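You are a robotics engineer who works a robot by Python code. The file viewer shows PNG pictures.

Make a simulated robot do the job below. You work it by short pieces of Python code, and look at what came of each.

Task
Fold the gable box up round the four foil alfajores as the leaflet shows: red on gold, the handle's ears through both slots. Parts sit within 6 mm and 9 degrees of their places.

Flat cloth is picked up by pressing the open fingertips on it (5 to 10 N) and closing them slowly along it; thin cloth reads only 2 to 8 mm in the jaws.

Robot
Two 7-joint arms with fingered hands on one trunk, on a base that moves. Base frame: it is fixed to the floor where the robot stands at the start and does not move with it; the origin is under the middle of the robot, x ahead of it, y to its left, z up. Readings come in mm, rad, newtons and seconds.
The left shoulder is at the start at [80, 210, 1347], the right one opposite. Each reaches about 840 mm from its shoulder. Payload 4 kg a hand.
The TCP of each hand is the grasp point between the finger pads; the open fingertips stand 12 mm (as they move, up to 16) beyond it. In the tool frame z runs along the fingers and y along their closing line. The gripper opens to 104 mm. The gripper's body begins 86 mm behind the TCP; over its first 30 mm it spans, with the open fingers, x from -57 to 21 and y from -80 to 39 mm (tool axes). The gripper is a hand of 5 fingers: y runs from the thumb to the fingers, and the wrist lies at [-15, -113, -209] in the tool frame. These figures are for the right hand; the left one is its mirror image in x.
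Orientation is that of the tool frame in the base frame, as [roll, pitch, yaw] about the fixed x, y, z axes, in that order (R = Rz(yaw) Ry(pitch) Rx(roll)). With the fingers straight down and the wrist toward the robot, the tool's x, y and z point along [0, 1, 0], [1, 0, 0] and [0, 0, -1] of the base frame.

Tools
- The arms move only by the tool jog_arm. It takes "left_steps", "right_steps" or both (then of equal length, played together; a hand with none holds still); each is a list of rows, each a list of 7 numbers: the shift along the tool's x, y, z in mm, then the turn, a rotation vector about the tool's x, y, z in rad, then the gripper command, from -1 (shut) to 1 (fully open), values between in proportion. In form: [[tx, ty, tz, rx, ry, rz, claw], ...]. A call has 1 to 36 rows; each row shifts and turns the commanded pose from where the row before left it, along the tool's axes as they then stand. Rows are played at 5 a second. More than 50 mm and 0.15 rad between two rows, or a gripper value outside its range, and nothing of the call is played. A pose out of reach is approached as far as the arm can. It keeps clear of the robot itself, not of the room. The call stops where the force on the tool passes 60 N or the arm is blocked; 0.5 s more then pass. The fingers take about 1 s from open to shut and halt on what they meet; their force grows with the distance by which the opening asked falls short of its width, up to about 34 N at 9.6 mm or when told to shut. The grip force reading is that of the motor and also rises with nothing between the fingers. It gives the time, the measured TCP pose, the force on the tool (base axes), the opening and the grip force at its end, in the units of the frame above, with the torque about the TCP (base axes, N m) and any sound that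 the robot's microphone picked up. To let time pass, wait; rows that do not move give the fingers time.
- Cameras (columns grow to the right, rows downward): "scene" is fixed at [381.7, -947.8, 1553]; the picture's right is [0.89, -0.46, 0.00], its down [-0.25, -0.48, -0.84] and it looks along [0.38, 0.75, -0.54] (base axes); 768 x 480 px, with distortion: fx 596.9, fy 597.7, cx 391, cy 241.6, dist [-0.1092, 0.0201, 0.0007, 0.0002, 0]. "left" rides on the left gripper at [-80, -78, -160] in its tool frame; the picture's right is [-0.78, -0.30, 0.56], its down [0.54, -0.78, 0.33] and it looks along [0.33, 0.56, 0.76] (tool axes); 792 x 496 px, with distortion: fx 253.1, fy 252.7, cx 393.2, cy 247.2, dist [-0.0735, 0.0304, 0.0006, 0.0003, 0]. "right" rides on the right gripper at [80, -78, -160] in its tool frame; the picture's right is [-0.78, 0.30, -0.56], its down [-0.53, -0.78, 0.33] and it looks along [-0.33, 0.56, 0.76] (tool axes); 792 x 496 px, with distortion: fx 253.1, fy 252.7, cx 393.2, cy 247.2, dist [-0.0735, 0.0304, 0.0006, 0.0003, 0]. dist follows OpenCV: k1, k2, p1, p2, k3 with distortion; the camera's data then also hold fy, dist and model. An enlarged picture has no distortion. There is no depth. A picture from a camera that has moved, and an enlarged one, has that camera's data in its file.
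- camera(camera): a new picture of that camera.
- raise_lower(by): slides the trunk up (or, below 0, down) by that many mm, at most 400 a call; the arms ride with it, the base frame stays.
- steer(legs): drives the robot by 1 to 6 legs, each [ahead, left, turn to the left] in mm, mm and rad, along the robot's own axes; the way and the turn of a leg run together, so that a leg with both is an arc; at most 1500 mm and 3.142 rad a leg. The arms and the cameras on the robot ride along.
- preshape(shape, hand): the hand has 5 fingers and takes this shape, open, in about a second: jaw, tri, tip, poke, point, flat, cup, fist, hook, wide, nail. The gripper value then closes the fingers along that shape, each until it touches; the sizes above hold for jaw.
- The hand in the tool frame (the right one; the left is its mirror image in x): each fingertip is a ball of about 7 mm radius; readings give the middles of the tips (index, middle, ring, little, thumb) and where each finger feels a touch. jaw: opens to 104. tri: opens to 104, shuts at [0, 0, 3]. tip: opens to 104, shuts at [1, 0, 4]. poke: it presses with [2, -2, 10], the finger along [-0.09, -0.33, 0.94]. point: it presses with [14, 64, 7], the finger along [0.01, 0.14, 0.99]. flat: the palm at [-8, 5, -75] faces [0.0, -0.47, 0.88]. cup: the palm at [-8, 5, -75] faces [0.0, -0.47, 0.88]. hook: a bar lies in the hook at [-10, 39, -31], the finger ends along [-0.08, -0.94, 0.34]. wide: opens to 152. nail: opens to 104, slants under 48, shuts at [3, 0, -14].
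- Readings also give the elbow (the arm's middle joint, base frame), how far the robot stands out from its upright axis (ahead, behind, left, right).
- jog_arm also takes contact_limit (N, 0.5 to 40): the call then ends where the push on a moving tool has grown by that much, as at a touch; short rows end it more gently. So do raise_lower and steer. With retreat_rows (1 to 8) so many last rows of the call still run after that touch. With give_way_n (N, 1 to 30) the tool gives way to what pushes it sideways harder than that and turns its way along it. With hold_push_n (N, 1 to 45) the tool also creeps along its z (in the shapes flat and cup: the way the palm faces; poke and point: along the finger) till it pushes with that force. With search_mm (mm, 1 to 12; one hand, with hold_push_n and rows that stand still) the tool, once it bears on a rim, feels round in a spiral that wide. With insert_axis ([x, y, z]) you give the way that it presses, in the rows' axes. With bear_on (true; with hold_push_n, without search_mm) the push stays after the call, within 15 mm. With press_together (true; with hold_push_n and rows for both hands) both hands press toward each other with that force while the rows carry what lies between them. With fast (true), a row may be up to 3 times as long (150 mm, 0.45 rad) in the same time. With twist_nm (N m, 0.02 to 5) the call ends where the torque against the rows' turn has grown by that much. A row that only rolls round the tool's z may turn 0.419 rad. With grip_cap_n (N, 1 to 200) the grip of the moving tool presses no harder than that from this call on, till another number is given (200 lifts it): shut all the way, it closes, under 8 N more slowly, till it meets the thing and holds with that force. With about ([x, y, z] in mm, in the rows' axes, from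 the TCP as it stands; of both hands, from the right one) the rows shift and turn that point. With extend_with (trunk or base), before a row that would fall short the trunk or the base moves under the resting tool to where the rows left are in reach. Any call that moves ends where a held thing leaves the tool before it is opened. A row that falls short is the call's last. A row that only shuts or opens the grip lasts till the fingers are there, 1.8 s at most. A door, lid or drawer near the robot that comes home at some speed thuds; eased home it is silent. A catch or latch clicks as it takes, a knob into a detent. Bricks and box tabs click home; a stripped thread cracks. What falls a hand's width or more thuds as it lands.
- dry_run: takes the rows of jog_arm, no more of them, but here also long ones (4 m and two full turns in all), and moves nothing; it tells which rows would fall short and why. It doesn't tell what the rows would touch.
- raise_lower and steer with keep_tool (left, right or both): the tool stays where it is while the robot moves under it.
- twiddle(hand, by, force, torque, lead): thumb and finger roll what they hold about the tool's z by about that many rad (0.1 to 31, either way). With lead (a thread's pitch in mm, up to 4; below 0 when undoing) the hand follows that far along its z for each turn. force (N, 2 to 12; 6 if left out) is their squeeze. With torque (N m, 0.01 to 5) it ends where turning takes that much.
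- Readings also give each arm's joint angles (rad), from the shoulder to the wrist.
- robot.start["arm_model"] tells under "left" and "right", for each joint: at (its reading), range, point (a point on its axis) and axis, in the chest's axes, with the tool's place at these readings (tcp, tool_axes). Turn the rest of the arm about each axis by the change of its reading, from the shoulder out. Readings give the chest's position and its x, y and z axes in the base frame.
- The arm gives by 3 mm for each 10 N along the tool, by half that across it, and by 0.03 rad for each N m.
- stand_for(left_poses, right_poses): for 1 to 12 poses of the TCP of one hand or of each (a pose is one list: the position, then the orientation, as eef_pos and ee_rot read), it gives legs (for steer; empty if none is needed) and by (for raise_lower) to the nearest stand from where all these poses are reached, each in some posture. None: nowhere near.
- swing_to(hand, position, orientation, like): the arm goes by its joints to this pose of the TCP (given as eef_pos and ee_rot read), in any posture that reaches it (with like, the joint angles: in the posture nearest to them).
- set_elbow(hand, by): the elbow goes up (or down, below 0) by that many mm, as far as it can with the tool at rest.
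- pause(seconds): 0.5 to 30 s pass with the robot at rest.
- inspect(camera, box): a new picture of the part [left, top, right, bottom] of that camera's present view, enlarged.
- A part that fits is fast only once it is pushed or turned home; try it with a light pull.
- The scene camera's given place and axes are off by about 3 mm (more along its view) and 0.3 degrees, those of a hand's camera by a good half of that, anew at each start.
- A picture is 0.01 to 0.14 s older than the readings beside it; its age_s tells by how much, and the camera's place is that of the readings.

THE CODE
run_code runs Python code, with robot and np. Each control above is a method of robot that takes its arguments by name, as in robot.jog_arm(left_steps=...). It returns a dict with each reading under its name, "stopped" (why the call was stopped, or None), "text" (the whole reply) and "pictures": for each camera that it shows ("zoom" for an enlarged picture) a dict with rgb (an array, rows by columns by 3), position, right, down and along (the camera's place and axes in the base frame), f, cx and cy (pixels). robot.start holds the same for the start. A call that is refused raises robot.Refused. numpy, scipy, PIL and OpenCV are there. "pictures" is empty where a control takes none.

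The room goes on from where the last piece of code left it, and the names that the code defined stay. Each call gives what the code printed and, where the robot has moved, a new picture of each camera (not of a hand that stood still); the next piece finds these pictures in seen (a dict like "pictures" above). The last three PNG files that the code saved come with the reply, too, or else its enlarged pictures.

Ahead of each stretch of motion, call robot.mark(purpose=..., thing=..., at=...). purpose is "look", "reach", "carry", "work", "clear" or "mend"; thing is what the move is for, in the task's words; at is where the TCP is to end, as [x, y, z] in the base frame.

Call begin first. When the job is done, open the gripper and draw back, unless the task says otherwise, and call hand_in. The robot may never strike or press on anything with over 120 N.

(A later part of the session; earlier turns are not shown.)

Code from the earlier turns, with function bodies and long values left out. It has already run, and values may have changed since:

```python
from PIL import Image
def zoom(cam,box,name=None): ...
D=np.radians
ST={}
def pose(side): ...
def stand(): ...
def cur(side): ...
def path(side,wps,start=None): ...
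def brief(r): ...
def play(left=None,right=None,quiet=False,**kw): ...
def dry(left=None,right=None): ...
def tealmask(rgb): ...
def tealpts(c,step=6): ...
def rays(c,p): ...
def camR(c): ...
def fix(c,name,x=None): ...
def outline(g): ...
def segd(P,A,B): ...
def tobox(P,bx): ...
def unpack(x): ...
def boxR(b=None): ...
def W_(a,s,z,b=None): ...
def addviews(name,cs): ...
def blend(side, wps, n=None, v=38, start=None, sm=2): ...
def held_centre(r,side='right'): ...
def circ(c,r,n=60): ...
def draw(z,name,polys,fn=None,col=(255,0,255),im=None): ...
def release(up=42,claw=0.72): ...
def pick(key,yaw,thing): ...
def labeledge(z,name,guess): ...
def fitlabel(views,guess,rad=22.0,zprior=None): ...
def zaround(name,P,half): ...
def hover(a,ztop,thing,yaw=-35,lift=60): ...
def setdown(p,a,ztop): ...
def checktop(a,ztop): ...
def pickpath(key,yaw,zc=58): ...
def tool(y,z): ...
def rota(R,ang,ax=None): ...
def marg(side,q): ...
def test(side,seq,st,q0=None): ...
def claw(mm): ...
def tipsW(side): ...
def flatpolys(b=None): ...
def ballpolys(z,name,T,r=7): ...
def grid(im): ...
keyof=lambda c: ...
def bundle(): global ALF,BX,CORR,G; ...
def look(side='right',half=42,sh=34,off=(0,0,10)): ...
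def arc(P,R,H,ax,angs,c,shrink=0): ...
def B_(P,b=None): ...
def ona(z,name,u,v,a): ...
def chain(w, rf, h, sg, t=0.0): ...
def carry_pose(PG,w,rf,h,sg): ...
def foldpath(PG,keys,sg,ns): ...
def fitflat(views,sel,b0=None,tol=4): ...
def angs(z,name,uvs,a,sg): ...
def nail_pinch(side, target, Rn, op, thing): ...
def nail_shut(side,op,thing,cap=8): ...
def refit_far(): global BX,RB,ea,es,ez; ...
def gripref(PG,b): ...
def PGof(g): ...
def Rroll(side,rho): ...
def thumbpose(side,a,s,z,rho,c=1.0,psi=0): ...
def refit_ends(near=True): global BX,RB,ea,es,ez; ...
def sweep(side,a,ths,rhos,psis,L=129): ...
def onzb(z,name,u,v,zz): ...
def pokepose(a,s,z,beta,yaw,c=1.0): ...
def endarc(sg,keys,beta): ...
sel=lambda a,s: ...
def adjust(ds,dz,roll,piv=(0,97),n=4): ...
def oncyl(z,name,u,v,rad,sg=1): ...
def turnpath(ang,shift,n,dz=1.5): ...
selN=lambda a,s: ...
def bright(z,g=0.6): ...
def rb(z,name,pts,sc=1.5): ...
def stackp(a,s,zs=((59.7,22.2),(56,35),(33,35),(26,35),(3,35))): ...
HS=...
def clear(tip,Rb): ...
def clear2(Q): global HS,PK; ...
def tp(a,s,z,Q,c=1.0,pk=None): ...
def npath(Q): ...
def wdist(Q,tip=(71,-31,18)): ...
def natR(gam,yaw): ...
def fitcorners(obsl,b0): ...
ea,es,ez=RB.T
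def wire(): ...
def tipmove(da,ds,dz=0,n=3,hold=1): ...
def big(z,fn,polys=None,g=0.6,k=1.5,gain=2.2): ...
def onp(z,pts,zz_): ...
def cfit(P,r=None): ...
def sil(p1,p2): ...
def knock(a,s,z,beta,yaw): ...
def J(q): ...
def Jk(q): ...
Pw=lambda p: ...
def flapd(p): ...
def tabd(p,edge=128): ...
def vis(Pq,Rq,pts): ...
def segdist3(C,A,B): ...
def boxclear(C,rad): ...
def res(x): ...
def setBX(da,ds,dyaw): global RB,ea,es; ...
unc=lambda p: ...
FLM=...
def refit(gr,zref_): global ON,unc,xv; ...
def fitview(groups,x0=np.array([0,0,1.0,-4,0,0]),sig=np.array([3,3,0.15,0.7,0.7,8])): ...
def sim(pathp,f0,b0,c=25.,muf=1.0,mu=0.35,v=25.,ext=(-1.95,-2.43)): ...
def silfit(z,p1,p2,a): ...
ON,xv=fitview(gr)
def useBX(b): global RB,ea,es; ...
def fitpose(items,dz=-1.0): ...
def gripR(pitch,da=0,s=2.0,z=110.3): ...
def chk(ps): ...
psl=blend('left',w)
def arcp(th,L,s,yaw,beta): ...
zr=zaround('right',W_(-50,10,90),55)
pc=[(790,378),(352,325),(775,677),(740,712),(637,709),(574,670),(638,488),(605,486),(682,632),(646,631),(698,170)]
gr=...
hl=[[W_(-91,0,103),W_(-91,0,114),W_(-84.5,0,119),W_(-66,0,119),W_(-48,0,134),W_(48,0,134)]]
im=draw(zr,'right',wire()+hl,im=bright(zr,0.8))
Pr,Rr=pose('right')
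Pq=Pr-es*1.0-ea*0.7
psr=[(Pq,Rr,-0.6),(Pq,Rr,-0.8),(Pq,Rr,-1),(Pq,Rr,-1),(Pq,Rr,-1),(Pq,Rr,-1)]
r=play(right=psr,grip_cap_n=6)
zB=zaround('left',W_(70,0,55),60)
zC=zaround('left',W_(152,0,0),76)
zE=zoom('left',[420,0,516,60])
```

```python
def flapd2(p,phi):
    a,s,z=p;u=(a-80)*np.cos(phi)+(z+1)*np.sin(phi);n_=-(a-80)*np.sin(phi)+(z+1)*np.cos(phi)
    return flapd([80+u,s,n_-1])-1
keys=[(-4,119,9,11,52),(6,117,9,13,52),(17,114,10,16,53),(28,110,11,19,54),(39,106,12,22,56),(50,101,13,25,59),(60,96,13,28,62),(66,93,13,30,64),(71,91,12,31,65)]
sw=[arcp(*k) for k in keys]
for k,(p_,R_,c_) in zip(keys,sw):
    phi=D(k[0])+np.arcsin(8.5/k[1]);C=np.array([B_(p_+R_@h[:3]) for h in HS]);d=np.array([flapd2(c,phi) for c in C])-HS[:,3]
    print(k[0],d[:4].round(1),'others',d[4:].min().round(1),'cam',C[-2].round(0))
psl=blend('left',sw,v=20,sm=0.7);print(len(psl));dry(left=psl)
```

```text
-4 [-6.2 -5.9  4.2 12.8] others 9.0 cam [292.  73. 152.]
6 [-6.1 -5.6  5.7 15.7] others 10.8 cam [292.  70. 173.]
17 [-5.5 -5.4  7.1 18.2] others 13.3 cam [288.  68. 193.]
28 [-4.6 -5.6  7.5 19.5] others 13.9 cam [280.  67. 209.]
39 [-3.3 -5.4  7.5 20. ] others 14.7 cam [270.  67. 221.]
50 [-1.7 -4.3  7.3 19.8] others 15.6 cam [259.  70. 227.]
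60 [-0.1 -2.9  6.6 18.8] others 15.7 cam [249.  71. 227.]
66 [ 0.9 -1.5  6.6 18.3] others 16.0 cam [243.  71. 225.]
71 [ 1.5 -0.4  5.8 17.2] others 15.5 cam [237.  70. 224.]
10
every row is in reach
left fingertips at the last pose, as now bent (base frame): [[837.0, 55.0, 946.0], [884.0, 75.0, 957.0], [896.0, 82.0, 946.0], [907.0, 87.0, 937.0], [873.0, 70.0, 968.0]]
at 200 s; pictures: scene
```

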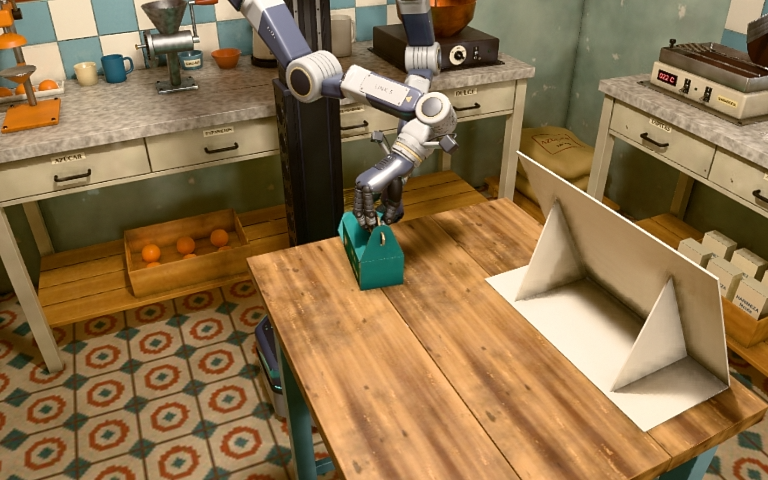

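```python
Pr,Rr=pose('right');Pq=Pr-ez*1.2
robot.mark(purpose='work',thing='box (hold it down by the handles)',at=[float(x) for x in Pq])
r=play(right=[(Pr-ez*0.6,Rr,-1),(Pq,Rr,-1),(Pq,Rr,-1)],grip_cap_n=15)
zC=zaround('left',W_(152,0,0),76);big(zC,'z1.png',wire(),g=1,gain=1.0)
zB=zaround('left',W_(70,0,55),60);big(zB,'z2.png',wire()+stackp(35.5,-1)[3:]+stackp(37.5,-1.3)[:3]+stackp(-35,2.7)[:2],g=0.8,gain=1.4)
zE=zoom('left',[420,0,516,60]);big(zE,'z3.png',[[W_(66,0,119),W_(84.5,0,119),W_(91,0,114),W_(91,0,103),W_(84.5,0,98),W_(77.7,0,98),W_(77.7,0,92.5)]],g=0.9,gain=1.2)
```

```text
t 201.0 stopped None
  left [868.7, 142.7, 832.2] [-3.139, 0.908, -0.035] F [0.4, -0.6, 0.8] gap 0.1 gf 0.0 el [1208.0, 451.9, 1098.3]
  right [796.8, -98.5, 971.4] [2.971, -0.2, -1.599] F [-1.2, 1.1, 2.0] gap 0.4 gf 15.2 el [805.3, 214.7, 1174.6]
  > right_touch: [[7.2, 2.4, 4.2], [-10.1, -1.2, 2.6], [-25.9, -3.4, -0.1], -, [0.2, -2.7, 2.9]]
  > right joints allow a turn about the tool's z of: [0.349, -4.189]
at 201 s; pictures: scene, z1.png, z2.png, z3.png
```

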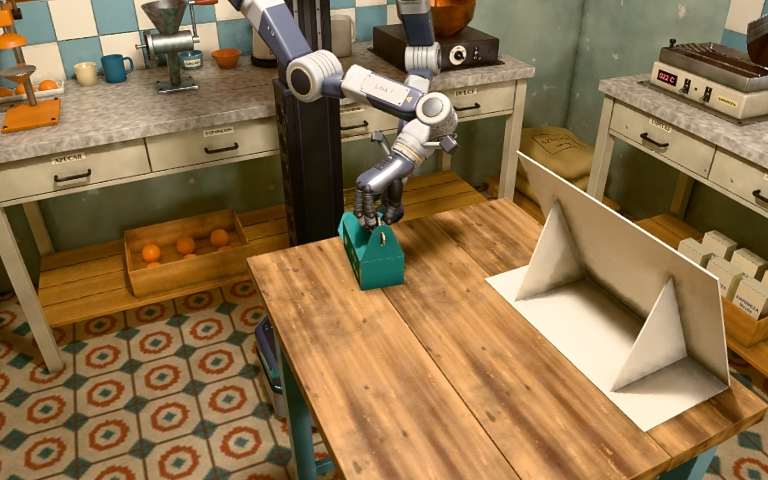

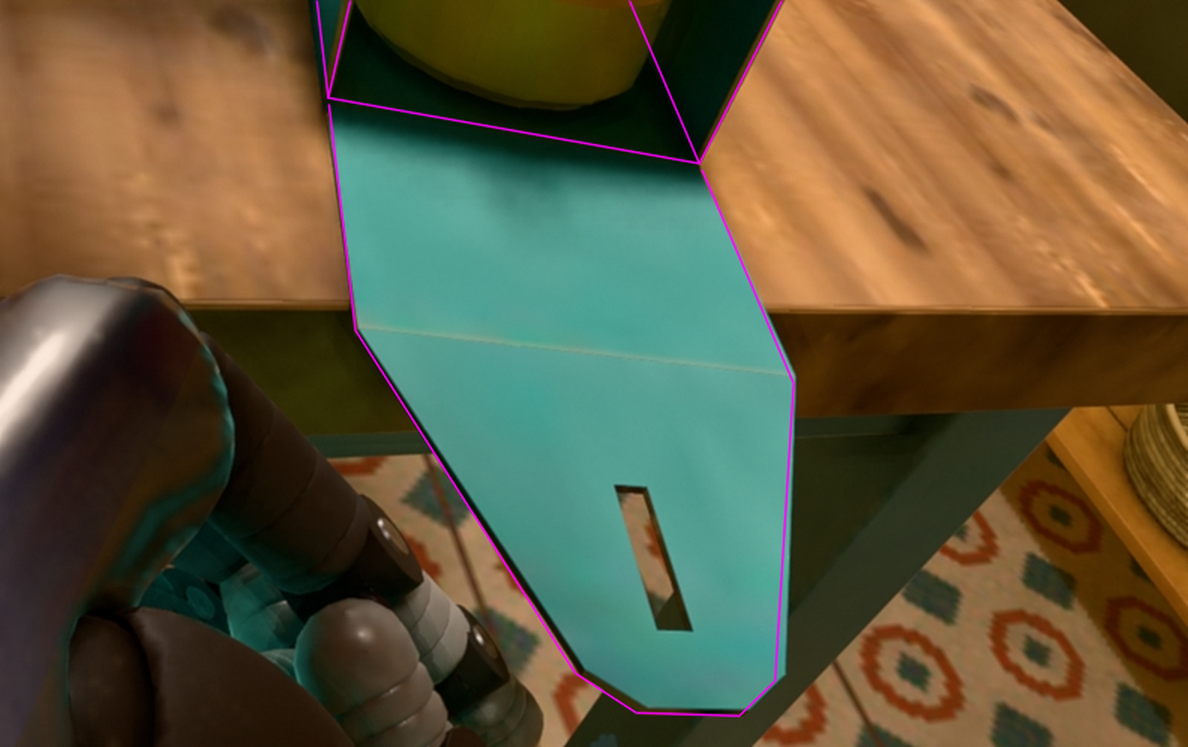

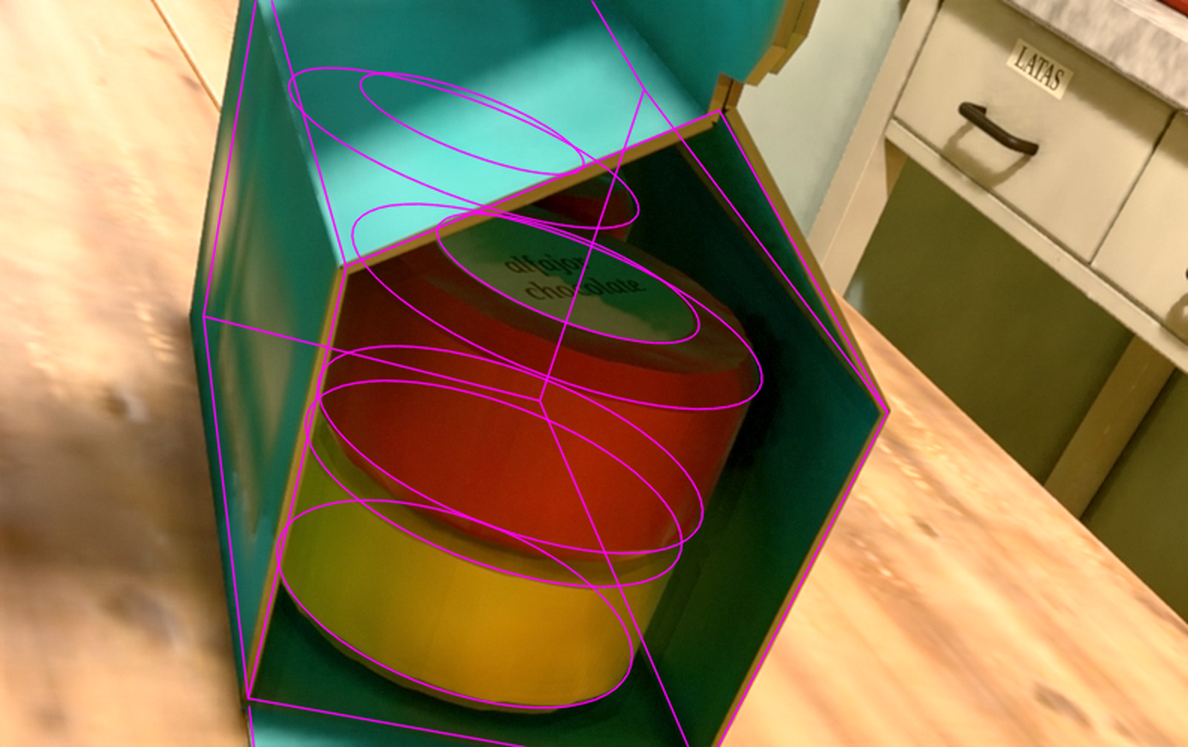

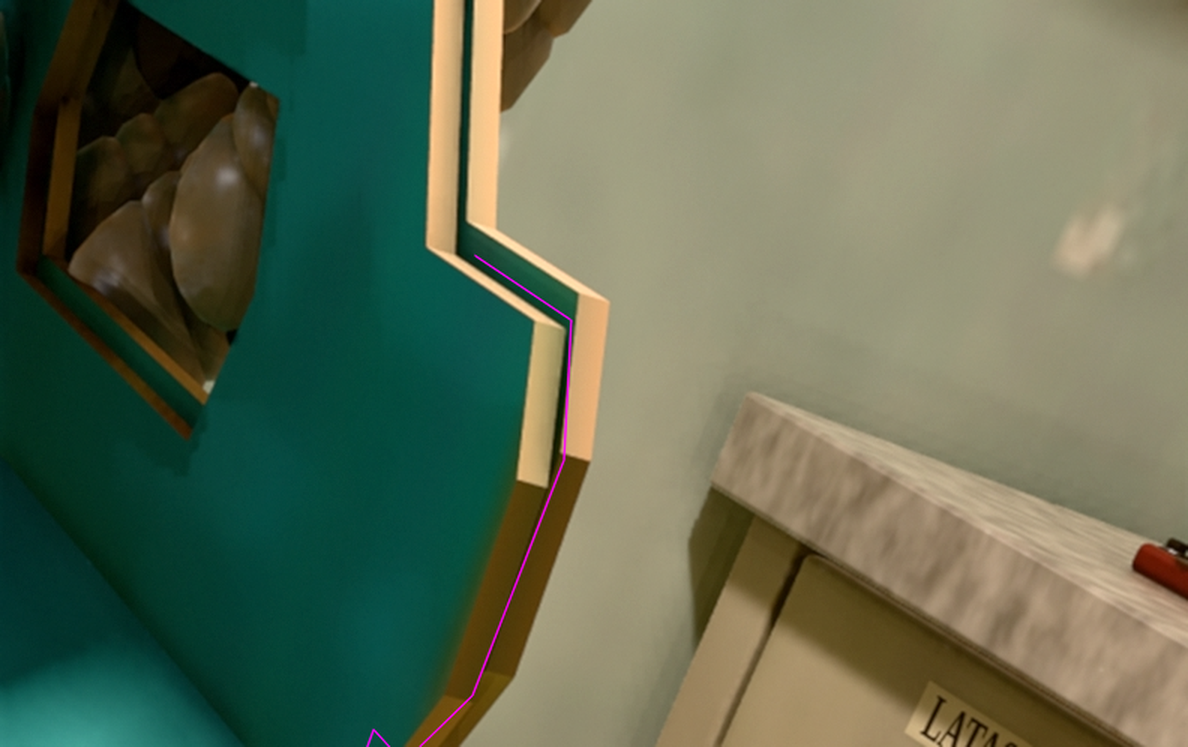

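```python
psl=blend('left',sw,v=17,sm=0.7)
robot.mark(purpose='work',thing='second end flap (fold it up)',at=[float(x) for x in psl[-1][0]])
r=play(left=psl+[psl[-1]])
print(ST['left_fingertips'][0],B_(tipsW('left')[0]),B_(pose('right')[0]))
zE=zaround('left',W_(95,0,105),30);big(zE,'z1.png',g=0.85,gain=1.3)
zs=zaround('scene',W_(20,0,60),56)
im=draw(zs,'scene',wire());Image.fromarray(im).resize((1188,747),Image.LANCZOS).save('z2.png')
```

```text
t 203.9 stopped None
  left [841.1, 56.6, 947.3] [3.141, 1.141, 0.31] F [0.4, -0.2, 0.2] gap 0.1 gf 0.0 el [1205.6, 429.2, 1092.6]
  right [796.6, -99.9, 970.8] [2.971, -0.2, -1.599] F [-0.6, -0.6, 0.9] gap 0.4 gf 14.6 el [805.3, 214.7, 1174.6]
  > left_touch: [[-5.1, 8.6, 3.9], -, -, -, -]
  > right_touch: [[7.8, 1.7, 3.9], [-10.5, -0.3, 2.7], [-27.2, -3.2, -0.1], -, [-0.5, -3.0, 3.2]]
  > left joints allow a turn about the tool's z of: [0.0, 0.0]
[-1.6, 1.5, 2.3] [110.5  11.5  85.7] [-49.3   3.8 108.7]
at 204 s; pictures: scene, left, z1.png, z2.png
```

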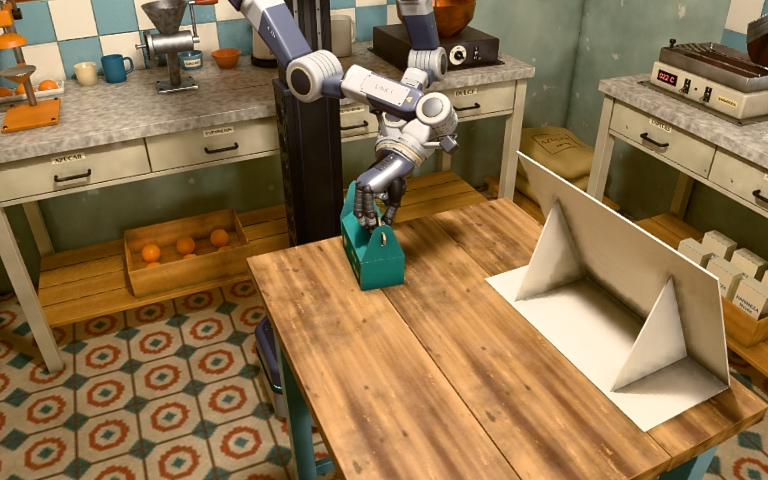

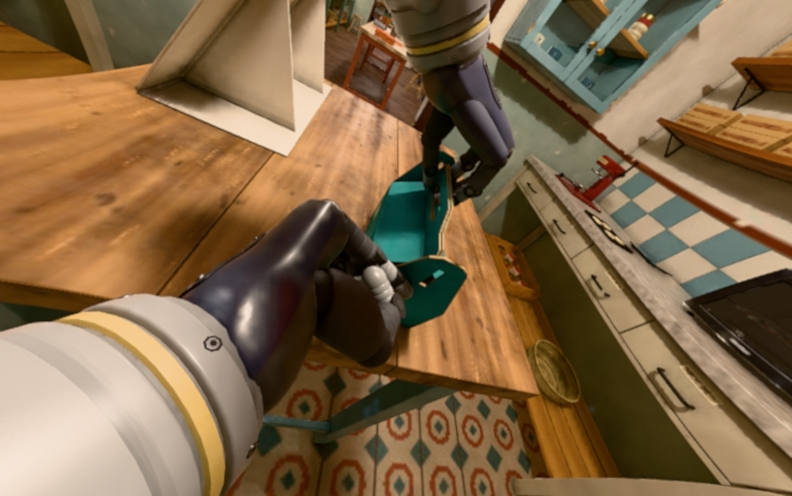

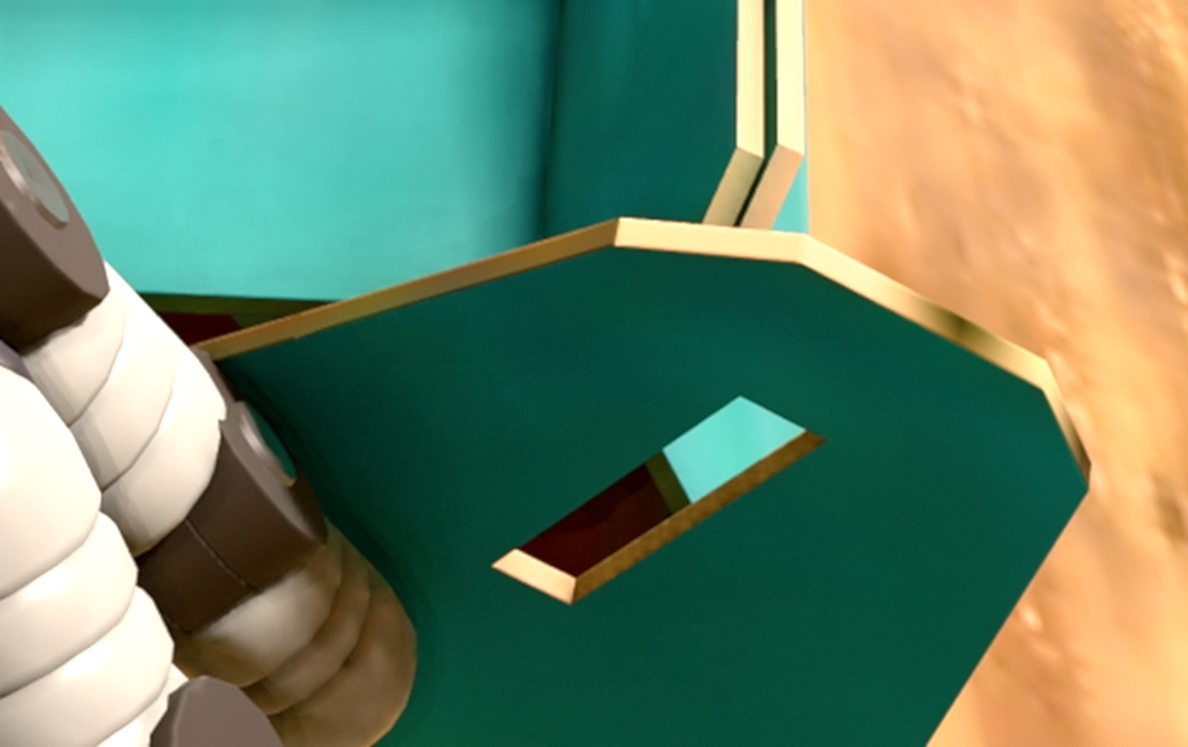

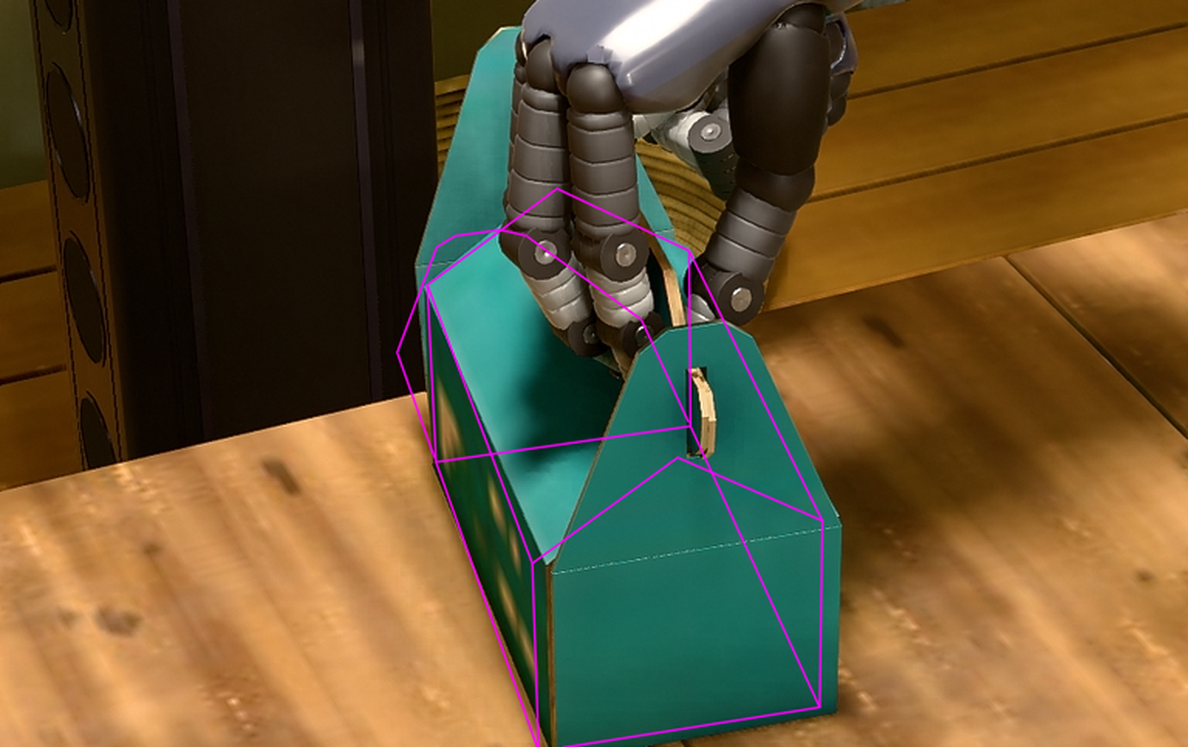

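```python
sc=lambda p:((p[0]+0.5)/1.5-0.5,(p[1]+0.5)/1.5-0.5)
print('slot top',[oncyl(zE,'left',*sc(p),123.96) for p in((740,396),(824,439))],'bottom',[oncyl(zE,'left',*sc(p),95.97) for p in((492,566),(569,604))])
print('flap top',[oncyl(zE,'left',*sc(p),136.8) for p in((800,262),(1041,389))])
print('ears (a=84.5)',[ona(zE,'left',*sc(p),84.5).round(1).tolist() for p in((735,147),(763,155),(776,144),(804,153))])
print('ears (z)',[onzb(zE,'left',*sc(p),zz_).round(1).tolist() for p,zz_ in(((735,147),118),((763,155),118),((776,144),119.5),((804,153),119.5))])
print(B_(fix(zE,'left')['position']),ST['left_joint angles'])
P,R=pose('left');dry(left=path('left',[(P-ea*24-es*1.5+ez*1.5,R,1.0,dict(n=4))]))
```

```text
slot top [(0.3, 76.7), (-5.5, 76.8)] bottom [(0.39, 76.7), (-5.46, 76.8)]
flap top [(5.17, 76.7), (-10.71, 76.9)]
ears (a=84.5) [[84.5, 0.2, 117.9], [84.5, -1.5, 118.4], [84.5, -1.7, 119.6], [84.5, -3.5, 120.1]]
ears (z) [[84.6, 0.3, 118.0], [83.9, -1.8, 118.0], [84.3, -1.7, 119.5], [83.7, -3.9, 119.5]]
[237.9  70.3 224.7] [-1.243, -0.255, 0.459, 1.494, 1.881, 0.229, -0.389]
every row is in reach
left fingertips at the last pose, as now bent (base frame): [[831.0, 31.0, 948.0], [877.0, 51.0, 959.0], [889.0, 59.0, 948.0], [900.0, 64.0, 939.0], [866.0, 47.0, 970.0]]
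at 204 s; pictures: scene
```

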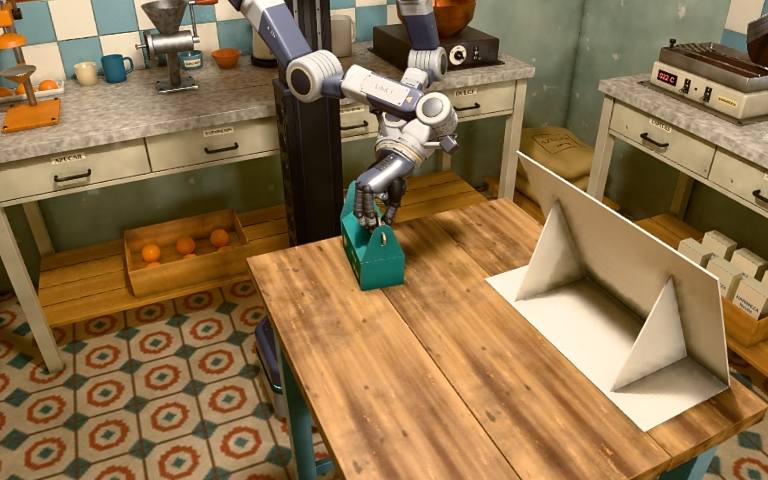

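```python
P,R=pose('left');Pe=P-ea*21+es*0.2+ez*1.2
ps=path('left',[(P-ea*10+ez*0.8,R,1.0,dict(n=2)),(Pe,R,1.0,dict(n=5))])
robot.mark(purpose='work',thing='second end flap (slot over the ears)',at=[float(x) for x in Pe])
r=play(left=ps+[ps[-1]],contact_limit=4.5)
print(r.get('heard'),ST['left_fingertips'][0],B_(tipsW('left')[0]),B_(pose('right')[0]))
zE=zaround('left',W_(85,0,105),32);big(zE,'z1.png',g=0.85,gain=1.3)
zs=zaround('scene',W_(20,0,60),56)
Image.fromarray(zs['rgb']).resize((1188,747),Image.LANCZOS).save('z2.png')
```

```text
t 205.9 stopped None
  left [836.7, 38.3, 947.6] [3.141, 1.139, 0.31] F [1.6, 2.1, 0.2] gap 0.1 gf 0.1 el [1188.5, 421.2, 1085.8]
  right [796.8, -100.2, 970.8] [2.971, -0.2, -1.599] F [-1.0, -2.7, 1.5] gap 0.4 gf 15.2 el [805.3, 214.7, 1174.6]
  > left_touch: [[-6.7, 6.1, 3.1], -, -, -, -]
  > right_touch: [[6.3, 1.9, 4.0], [-10.2, -1.2, 2.9], [-26.6, -3.4, 0.5], -, [-0.3, -3.3, 3.0]]
  > left joints allow a turn about the tool's z of: [0.0, 0.0]
None [-2.6, -1.2, 2.8] [93.6  9.  86.7] [-49.5   4.  108.7]
at 206 s; pictures: scene, left, z1.png, z2.png
```

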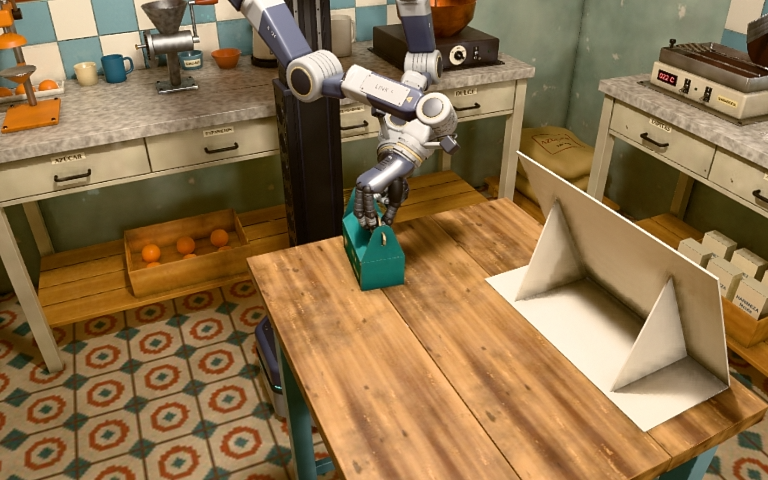

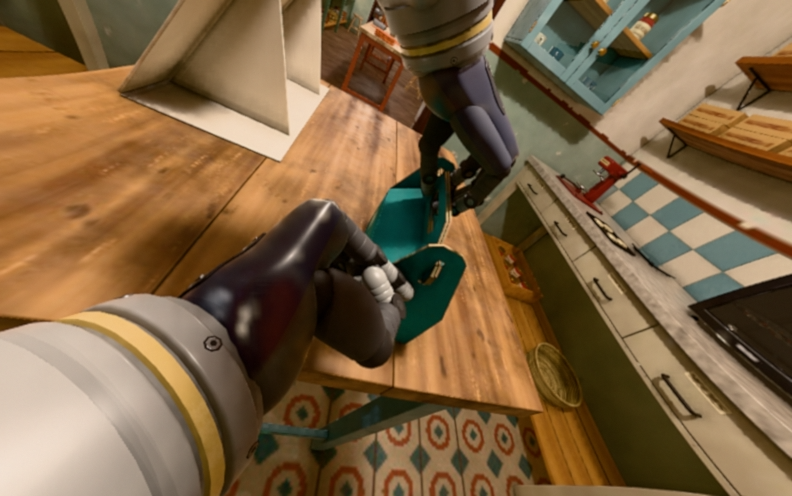

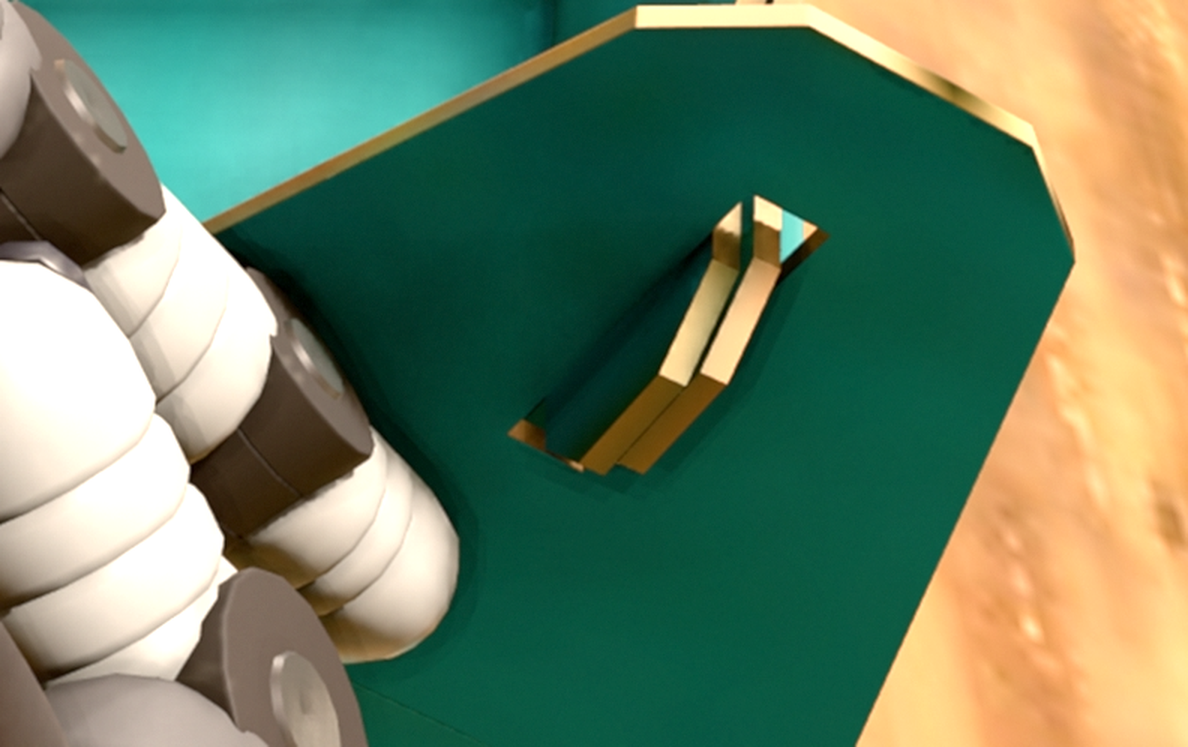

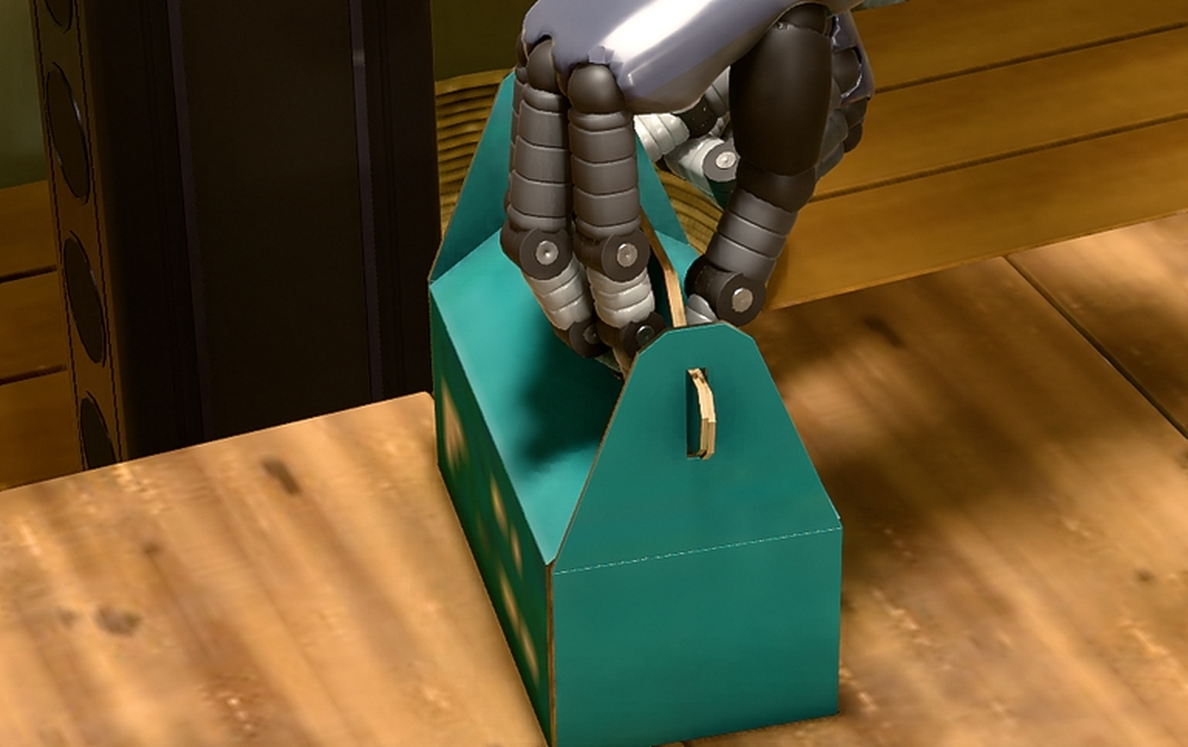

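```python
P,R=pose('left');Pe=P-ea*5+es*0.3
ps=path('left',[(Pe,R,1.0,dict(n=4))])
r=play(left=ps+[ps[-1]]*2,contact_limit=3.5)
print(r.get('heard'),ST['left_fingertips'][0],B_(tipsW('left')[0]),B_(pose('right')[0]))
zE=zaround('left',W_(85,0,105),32);big(zE,'z1.png',g=0.85,gain=1.3)
```

```text
t 207.7 stopped None
  left [835.9, 32.5, 946.6] [3.141, 1.141, 0.308] F [1.6, 4.5, 1.9] gap 0.1 gf 0.1 el [1186.9, 419.9, 1086.9]
  right [796.6, -100.2, 970.8] [2.971, -0.202, -1.599] F [-1.1, -2.7, 1.4] gap 0.3 gf 15.1 el [805.3, 214.7, 1174.6]
  > left_mean force: [1.47, 3.79, 1.16]
  > left_touch: [[-5.2, 6.3, 4.7], -, -, -, -]
  > right_mean force: [-0.52, -2.99, 1.9]
  > right_touch: [[7.3, 1.6, 4.2], [-10.2, -1.4, 2.1], [-25.9, -2.3, -0.4], -, [0.0, -3.1, 2.4]]
  > left joints allow a turn about the tool's z of: [0.0, 0.0]
  > heard: click, click
click, click [-2.2, 0.3, 2.8] [86.5 10.4 85.3] [-49.6   3.8 108.7]
at 208 s; pictures: scene, left, z1.png
```

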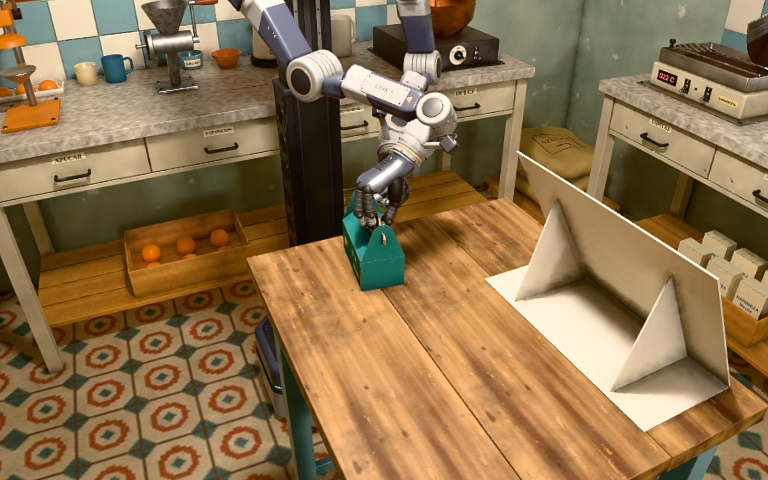

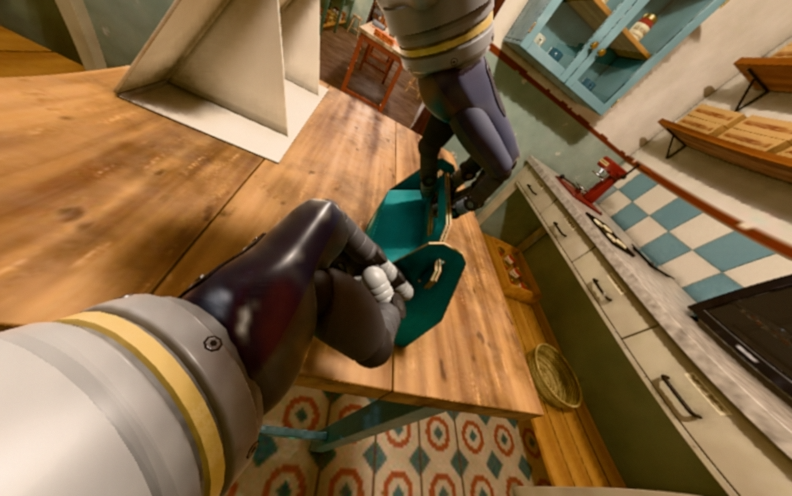

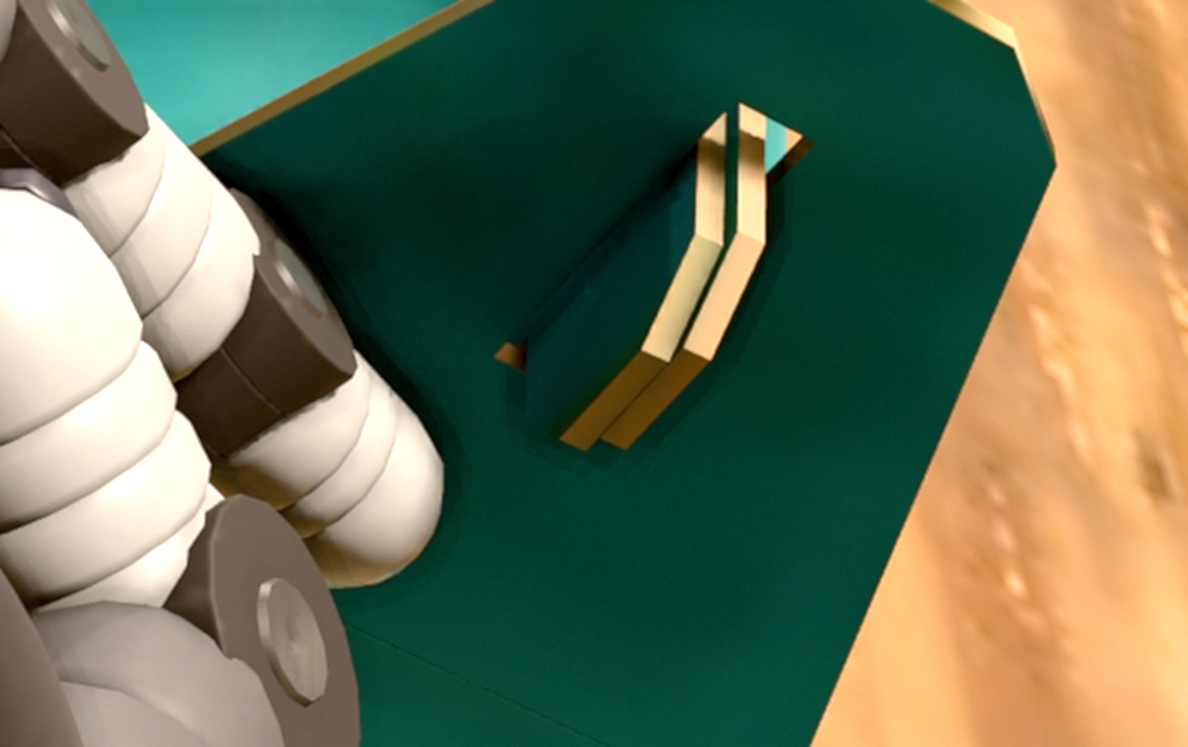

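```python
P,R=pose('left');fin=pokepose(190,75,115,60,18)
ps=path('left',[(P+ea*7,R,1.0,dict(n=2))]);ps+=blend('left',[(P+ea*35+es*12,R,1.0),fin],start=ps[-1],v=32)
dry(left=ps)
robot.mark(purpose='clear',thing='second end flap',at=[float(x) for x in fin[0]])
r=play(left=ps)
zE=zaround('left',W_(60,0,75),62);big(zE,'z1.png',g=0.85,gain=1.3)
```

```text
every row is in reach
left fingertips at the last pose, as now bent (base frame): [[918.0, 119.0, 977.0], [966.0, 128.0, 992.0], [980.0, 132.0, 983.0], [993.0, 135.0, 975.0], [953.0, 125.0, 1002.0]]
t 209.5 stopped None
  left [922.6, 119.0, 975.2] [3.141, 1.041, 0.097] F [-0.8, -0.3, -0.9] gap 0.1 gf 0.0 el [1326.8, 420.0, 1161.7]
  right [796.9, -100.0, 970.8] [2.973, -0.203, -1.6] F [-1.1, -1.9, 2.7] gap 0.3 gf 15.0 el [805.3, 214.7, 1174.6]
  > right_touch: [[6.7, 2.7, 3.8], [-9.5, -0.8, 2.4], [-26.3, -2.9, 0.0], -, [-0.3, -3.1, 3.1]]
  > left joints allow a turn about the tool's z of: [2.967, -0.349]
at 209 s; pictures: scene, left, z1.png
```

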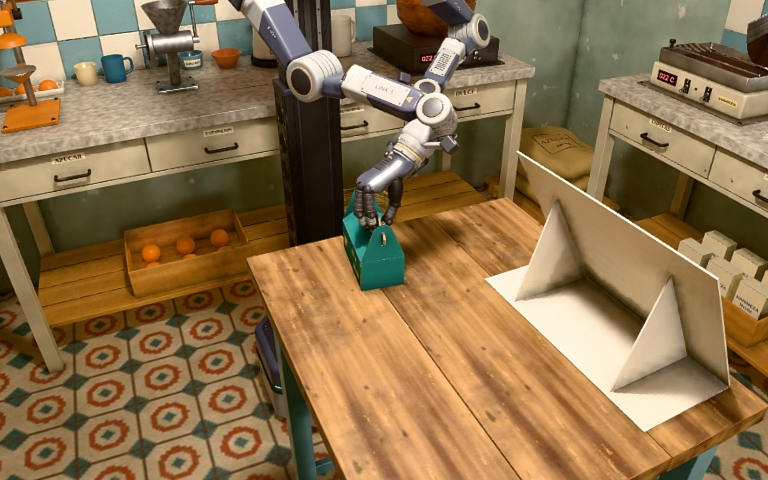

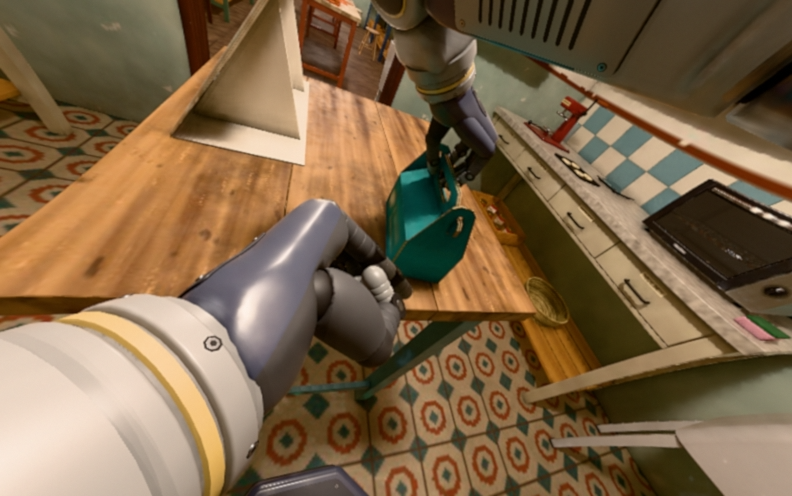

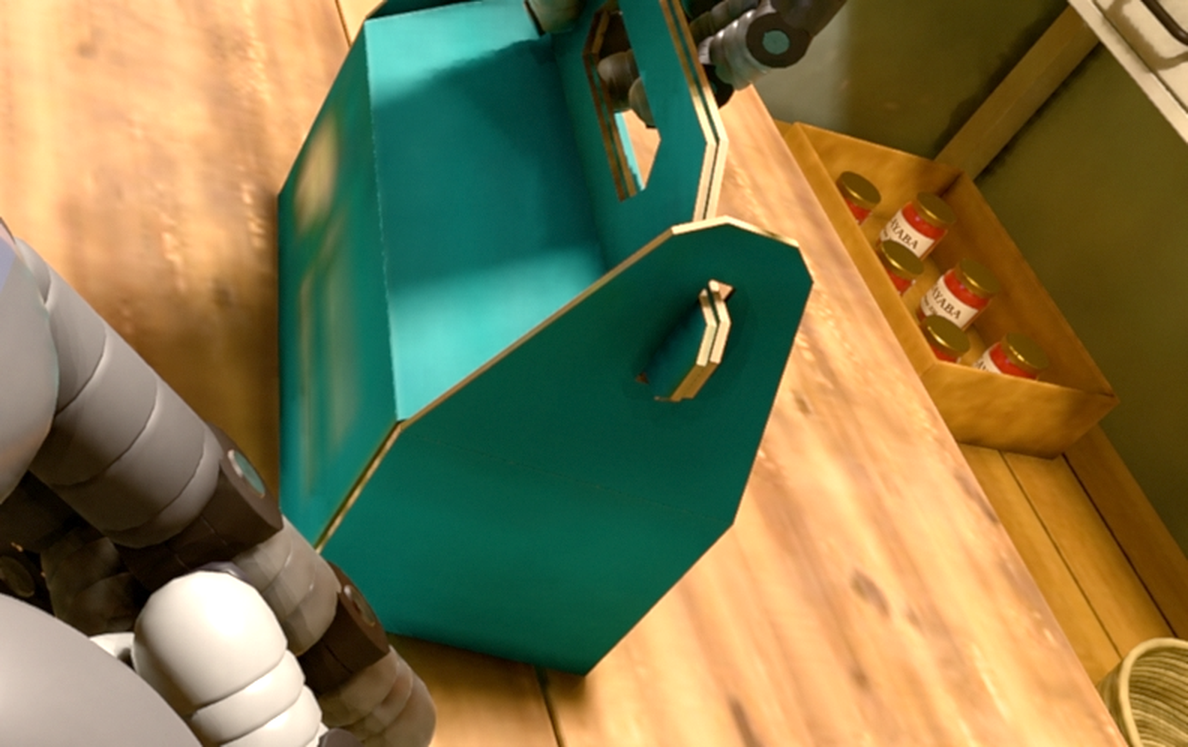

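```python
P,R=pose('right')
ps=[(P+ez*0.5,R,-0.88),(P+ez*1,R,-0.6),(P+ez*1.5+ea*1,R,-0.35)]
fin=(P+ez*150+ea*60-es*70,R,1.0)
ps+=blend('right',[(P+ez*55+ea*12,R,-0.1),fin],start=ps[-1],v=34)
for p_,R_,c_ in ps: print(B_(p_).round(0),round(c_,2),end='; ')
r=dry(right=ps)
if 'every row' in r['text']:
    robot.mark(purpose='clear',thing='box handles',at=[float(x) for x in fin[0]])
    r=play(right=ps+[ps[-1]])
    zE=zaround('left',W_(30,0,75),72);big(zE,'z1.png',g=0.85,gain=1.3)
    zs=zaround('scene',W_(0,0,60),50);Image.fromarray(zs['rgb']).resize((1188,747),Image.LANCZOS).save('z2.png')
    zr=zaround('right',W_(0,0,70),90);Image.fromarray(bright(zr,0.85)).resize((1188,747),Image.LANCZOS).save('z3.png')
```

```text
[-49.   4. 109.] -0.88; [-49.   4. 110.] -0.6; [-48.   4. 110.] -0.35; [-44.   4. 133.] -0.24; [-36.   1. 162.] -0.1; [-24. -16. 190.] 0.21; [-10. -35. 217.] 0.52; [  2. -53. 241.] 0.79; [ 11. -66. 259.] 1.0; every row is in reach
right fingertips at the last pose, as now bent (base frame): [[733.0, -32.0, 1118.0], [735.0, -14.0, 1116.0], [739.0, 2.0, 1115.0], [742.0, 20.0, 1123.0], [748.0, -27.0, 1117.0]]
t 212.8 stopped None
  left [921.8, 117.7, 975.0] [3.141, 1.041, 0.097] F [1.4, 0.3, 0.2] gap 0.1 gf 0.0 el [1327.1, 420.4, 1161.9]
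  right [738.5, -23.4, 1121.1] [2.975, -0.204, -1.599] F [0.8, -0.4, -0.5] gap 96.8 gf 0.0 el [812.2, 268.5, 1140.6]
  > right joints allow a turn about the tool's z of: [1.745, -5.585]
at 214 s; pictures: scene, right, z1.png, z2.png, z3.png
```

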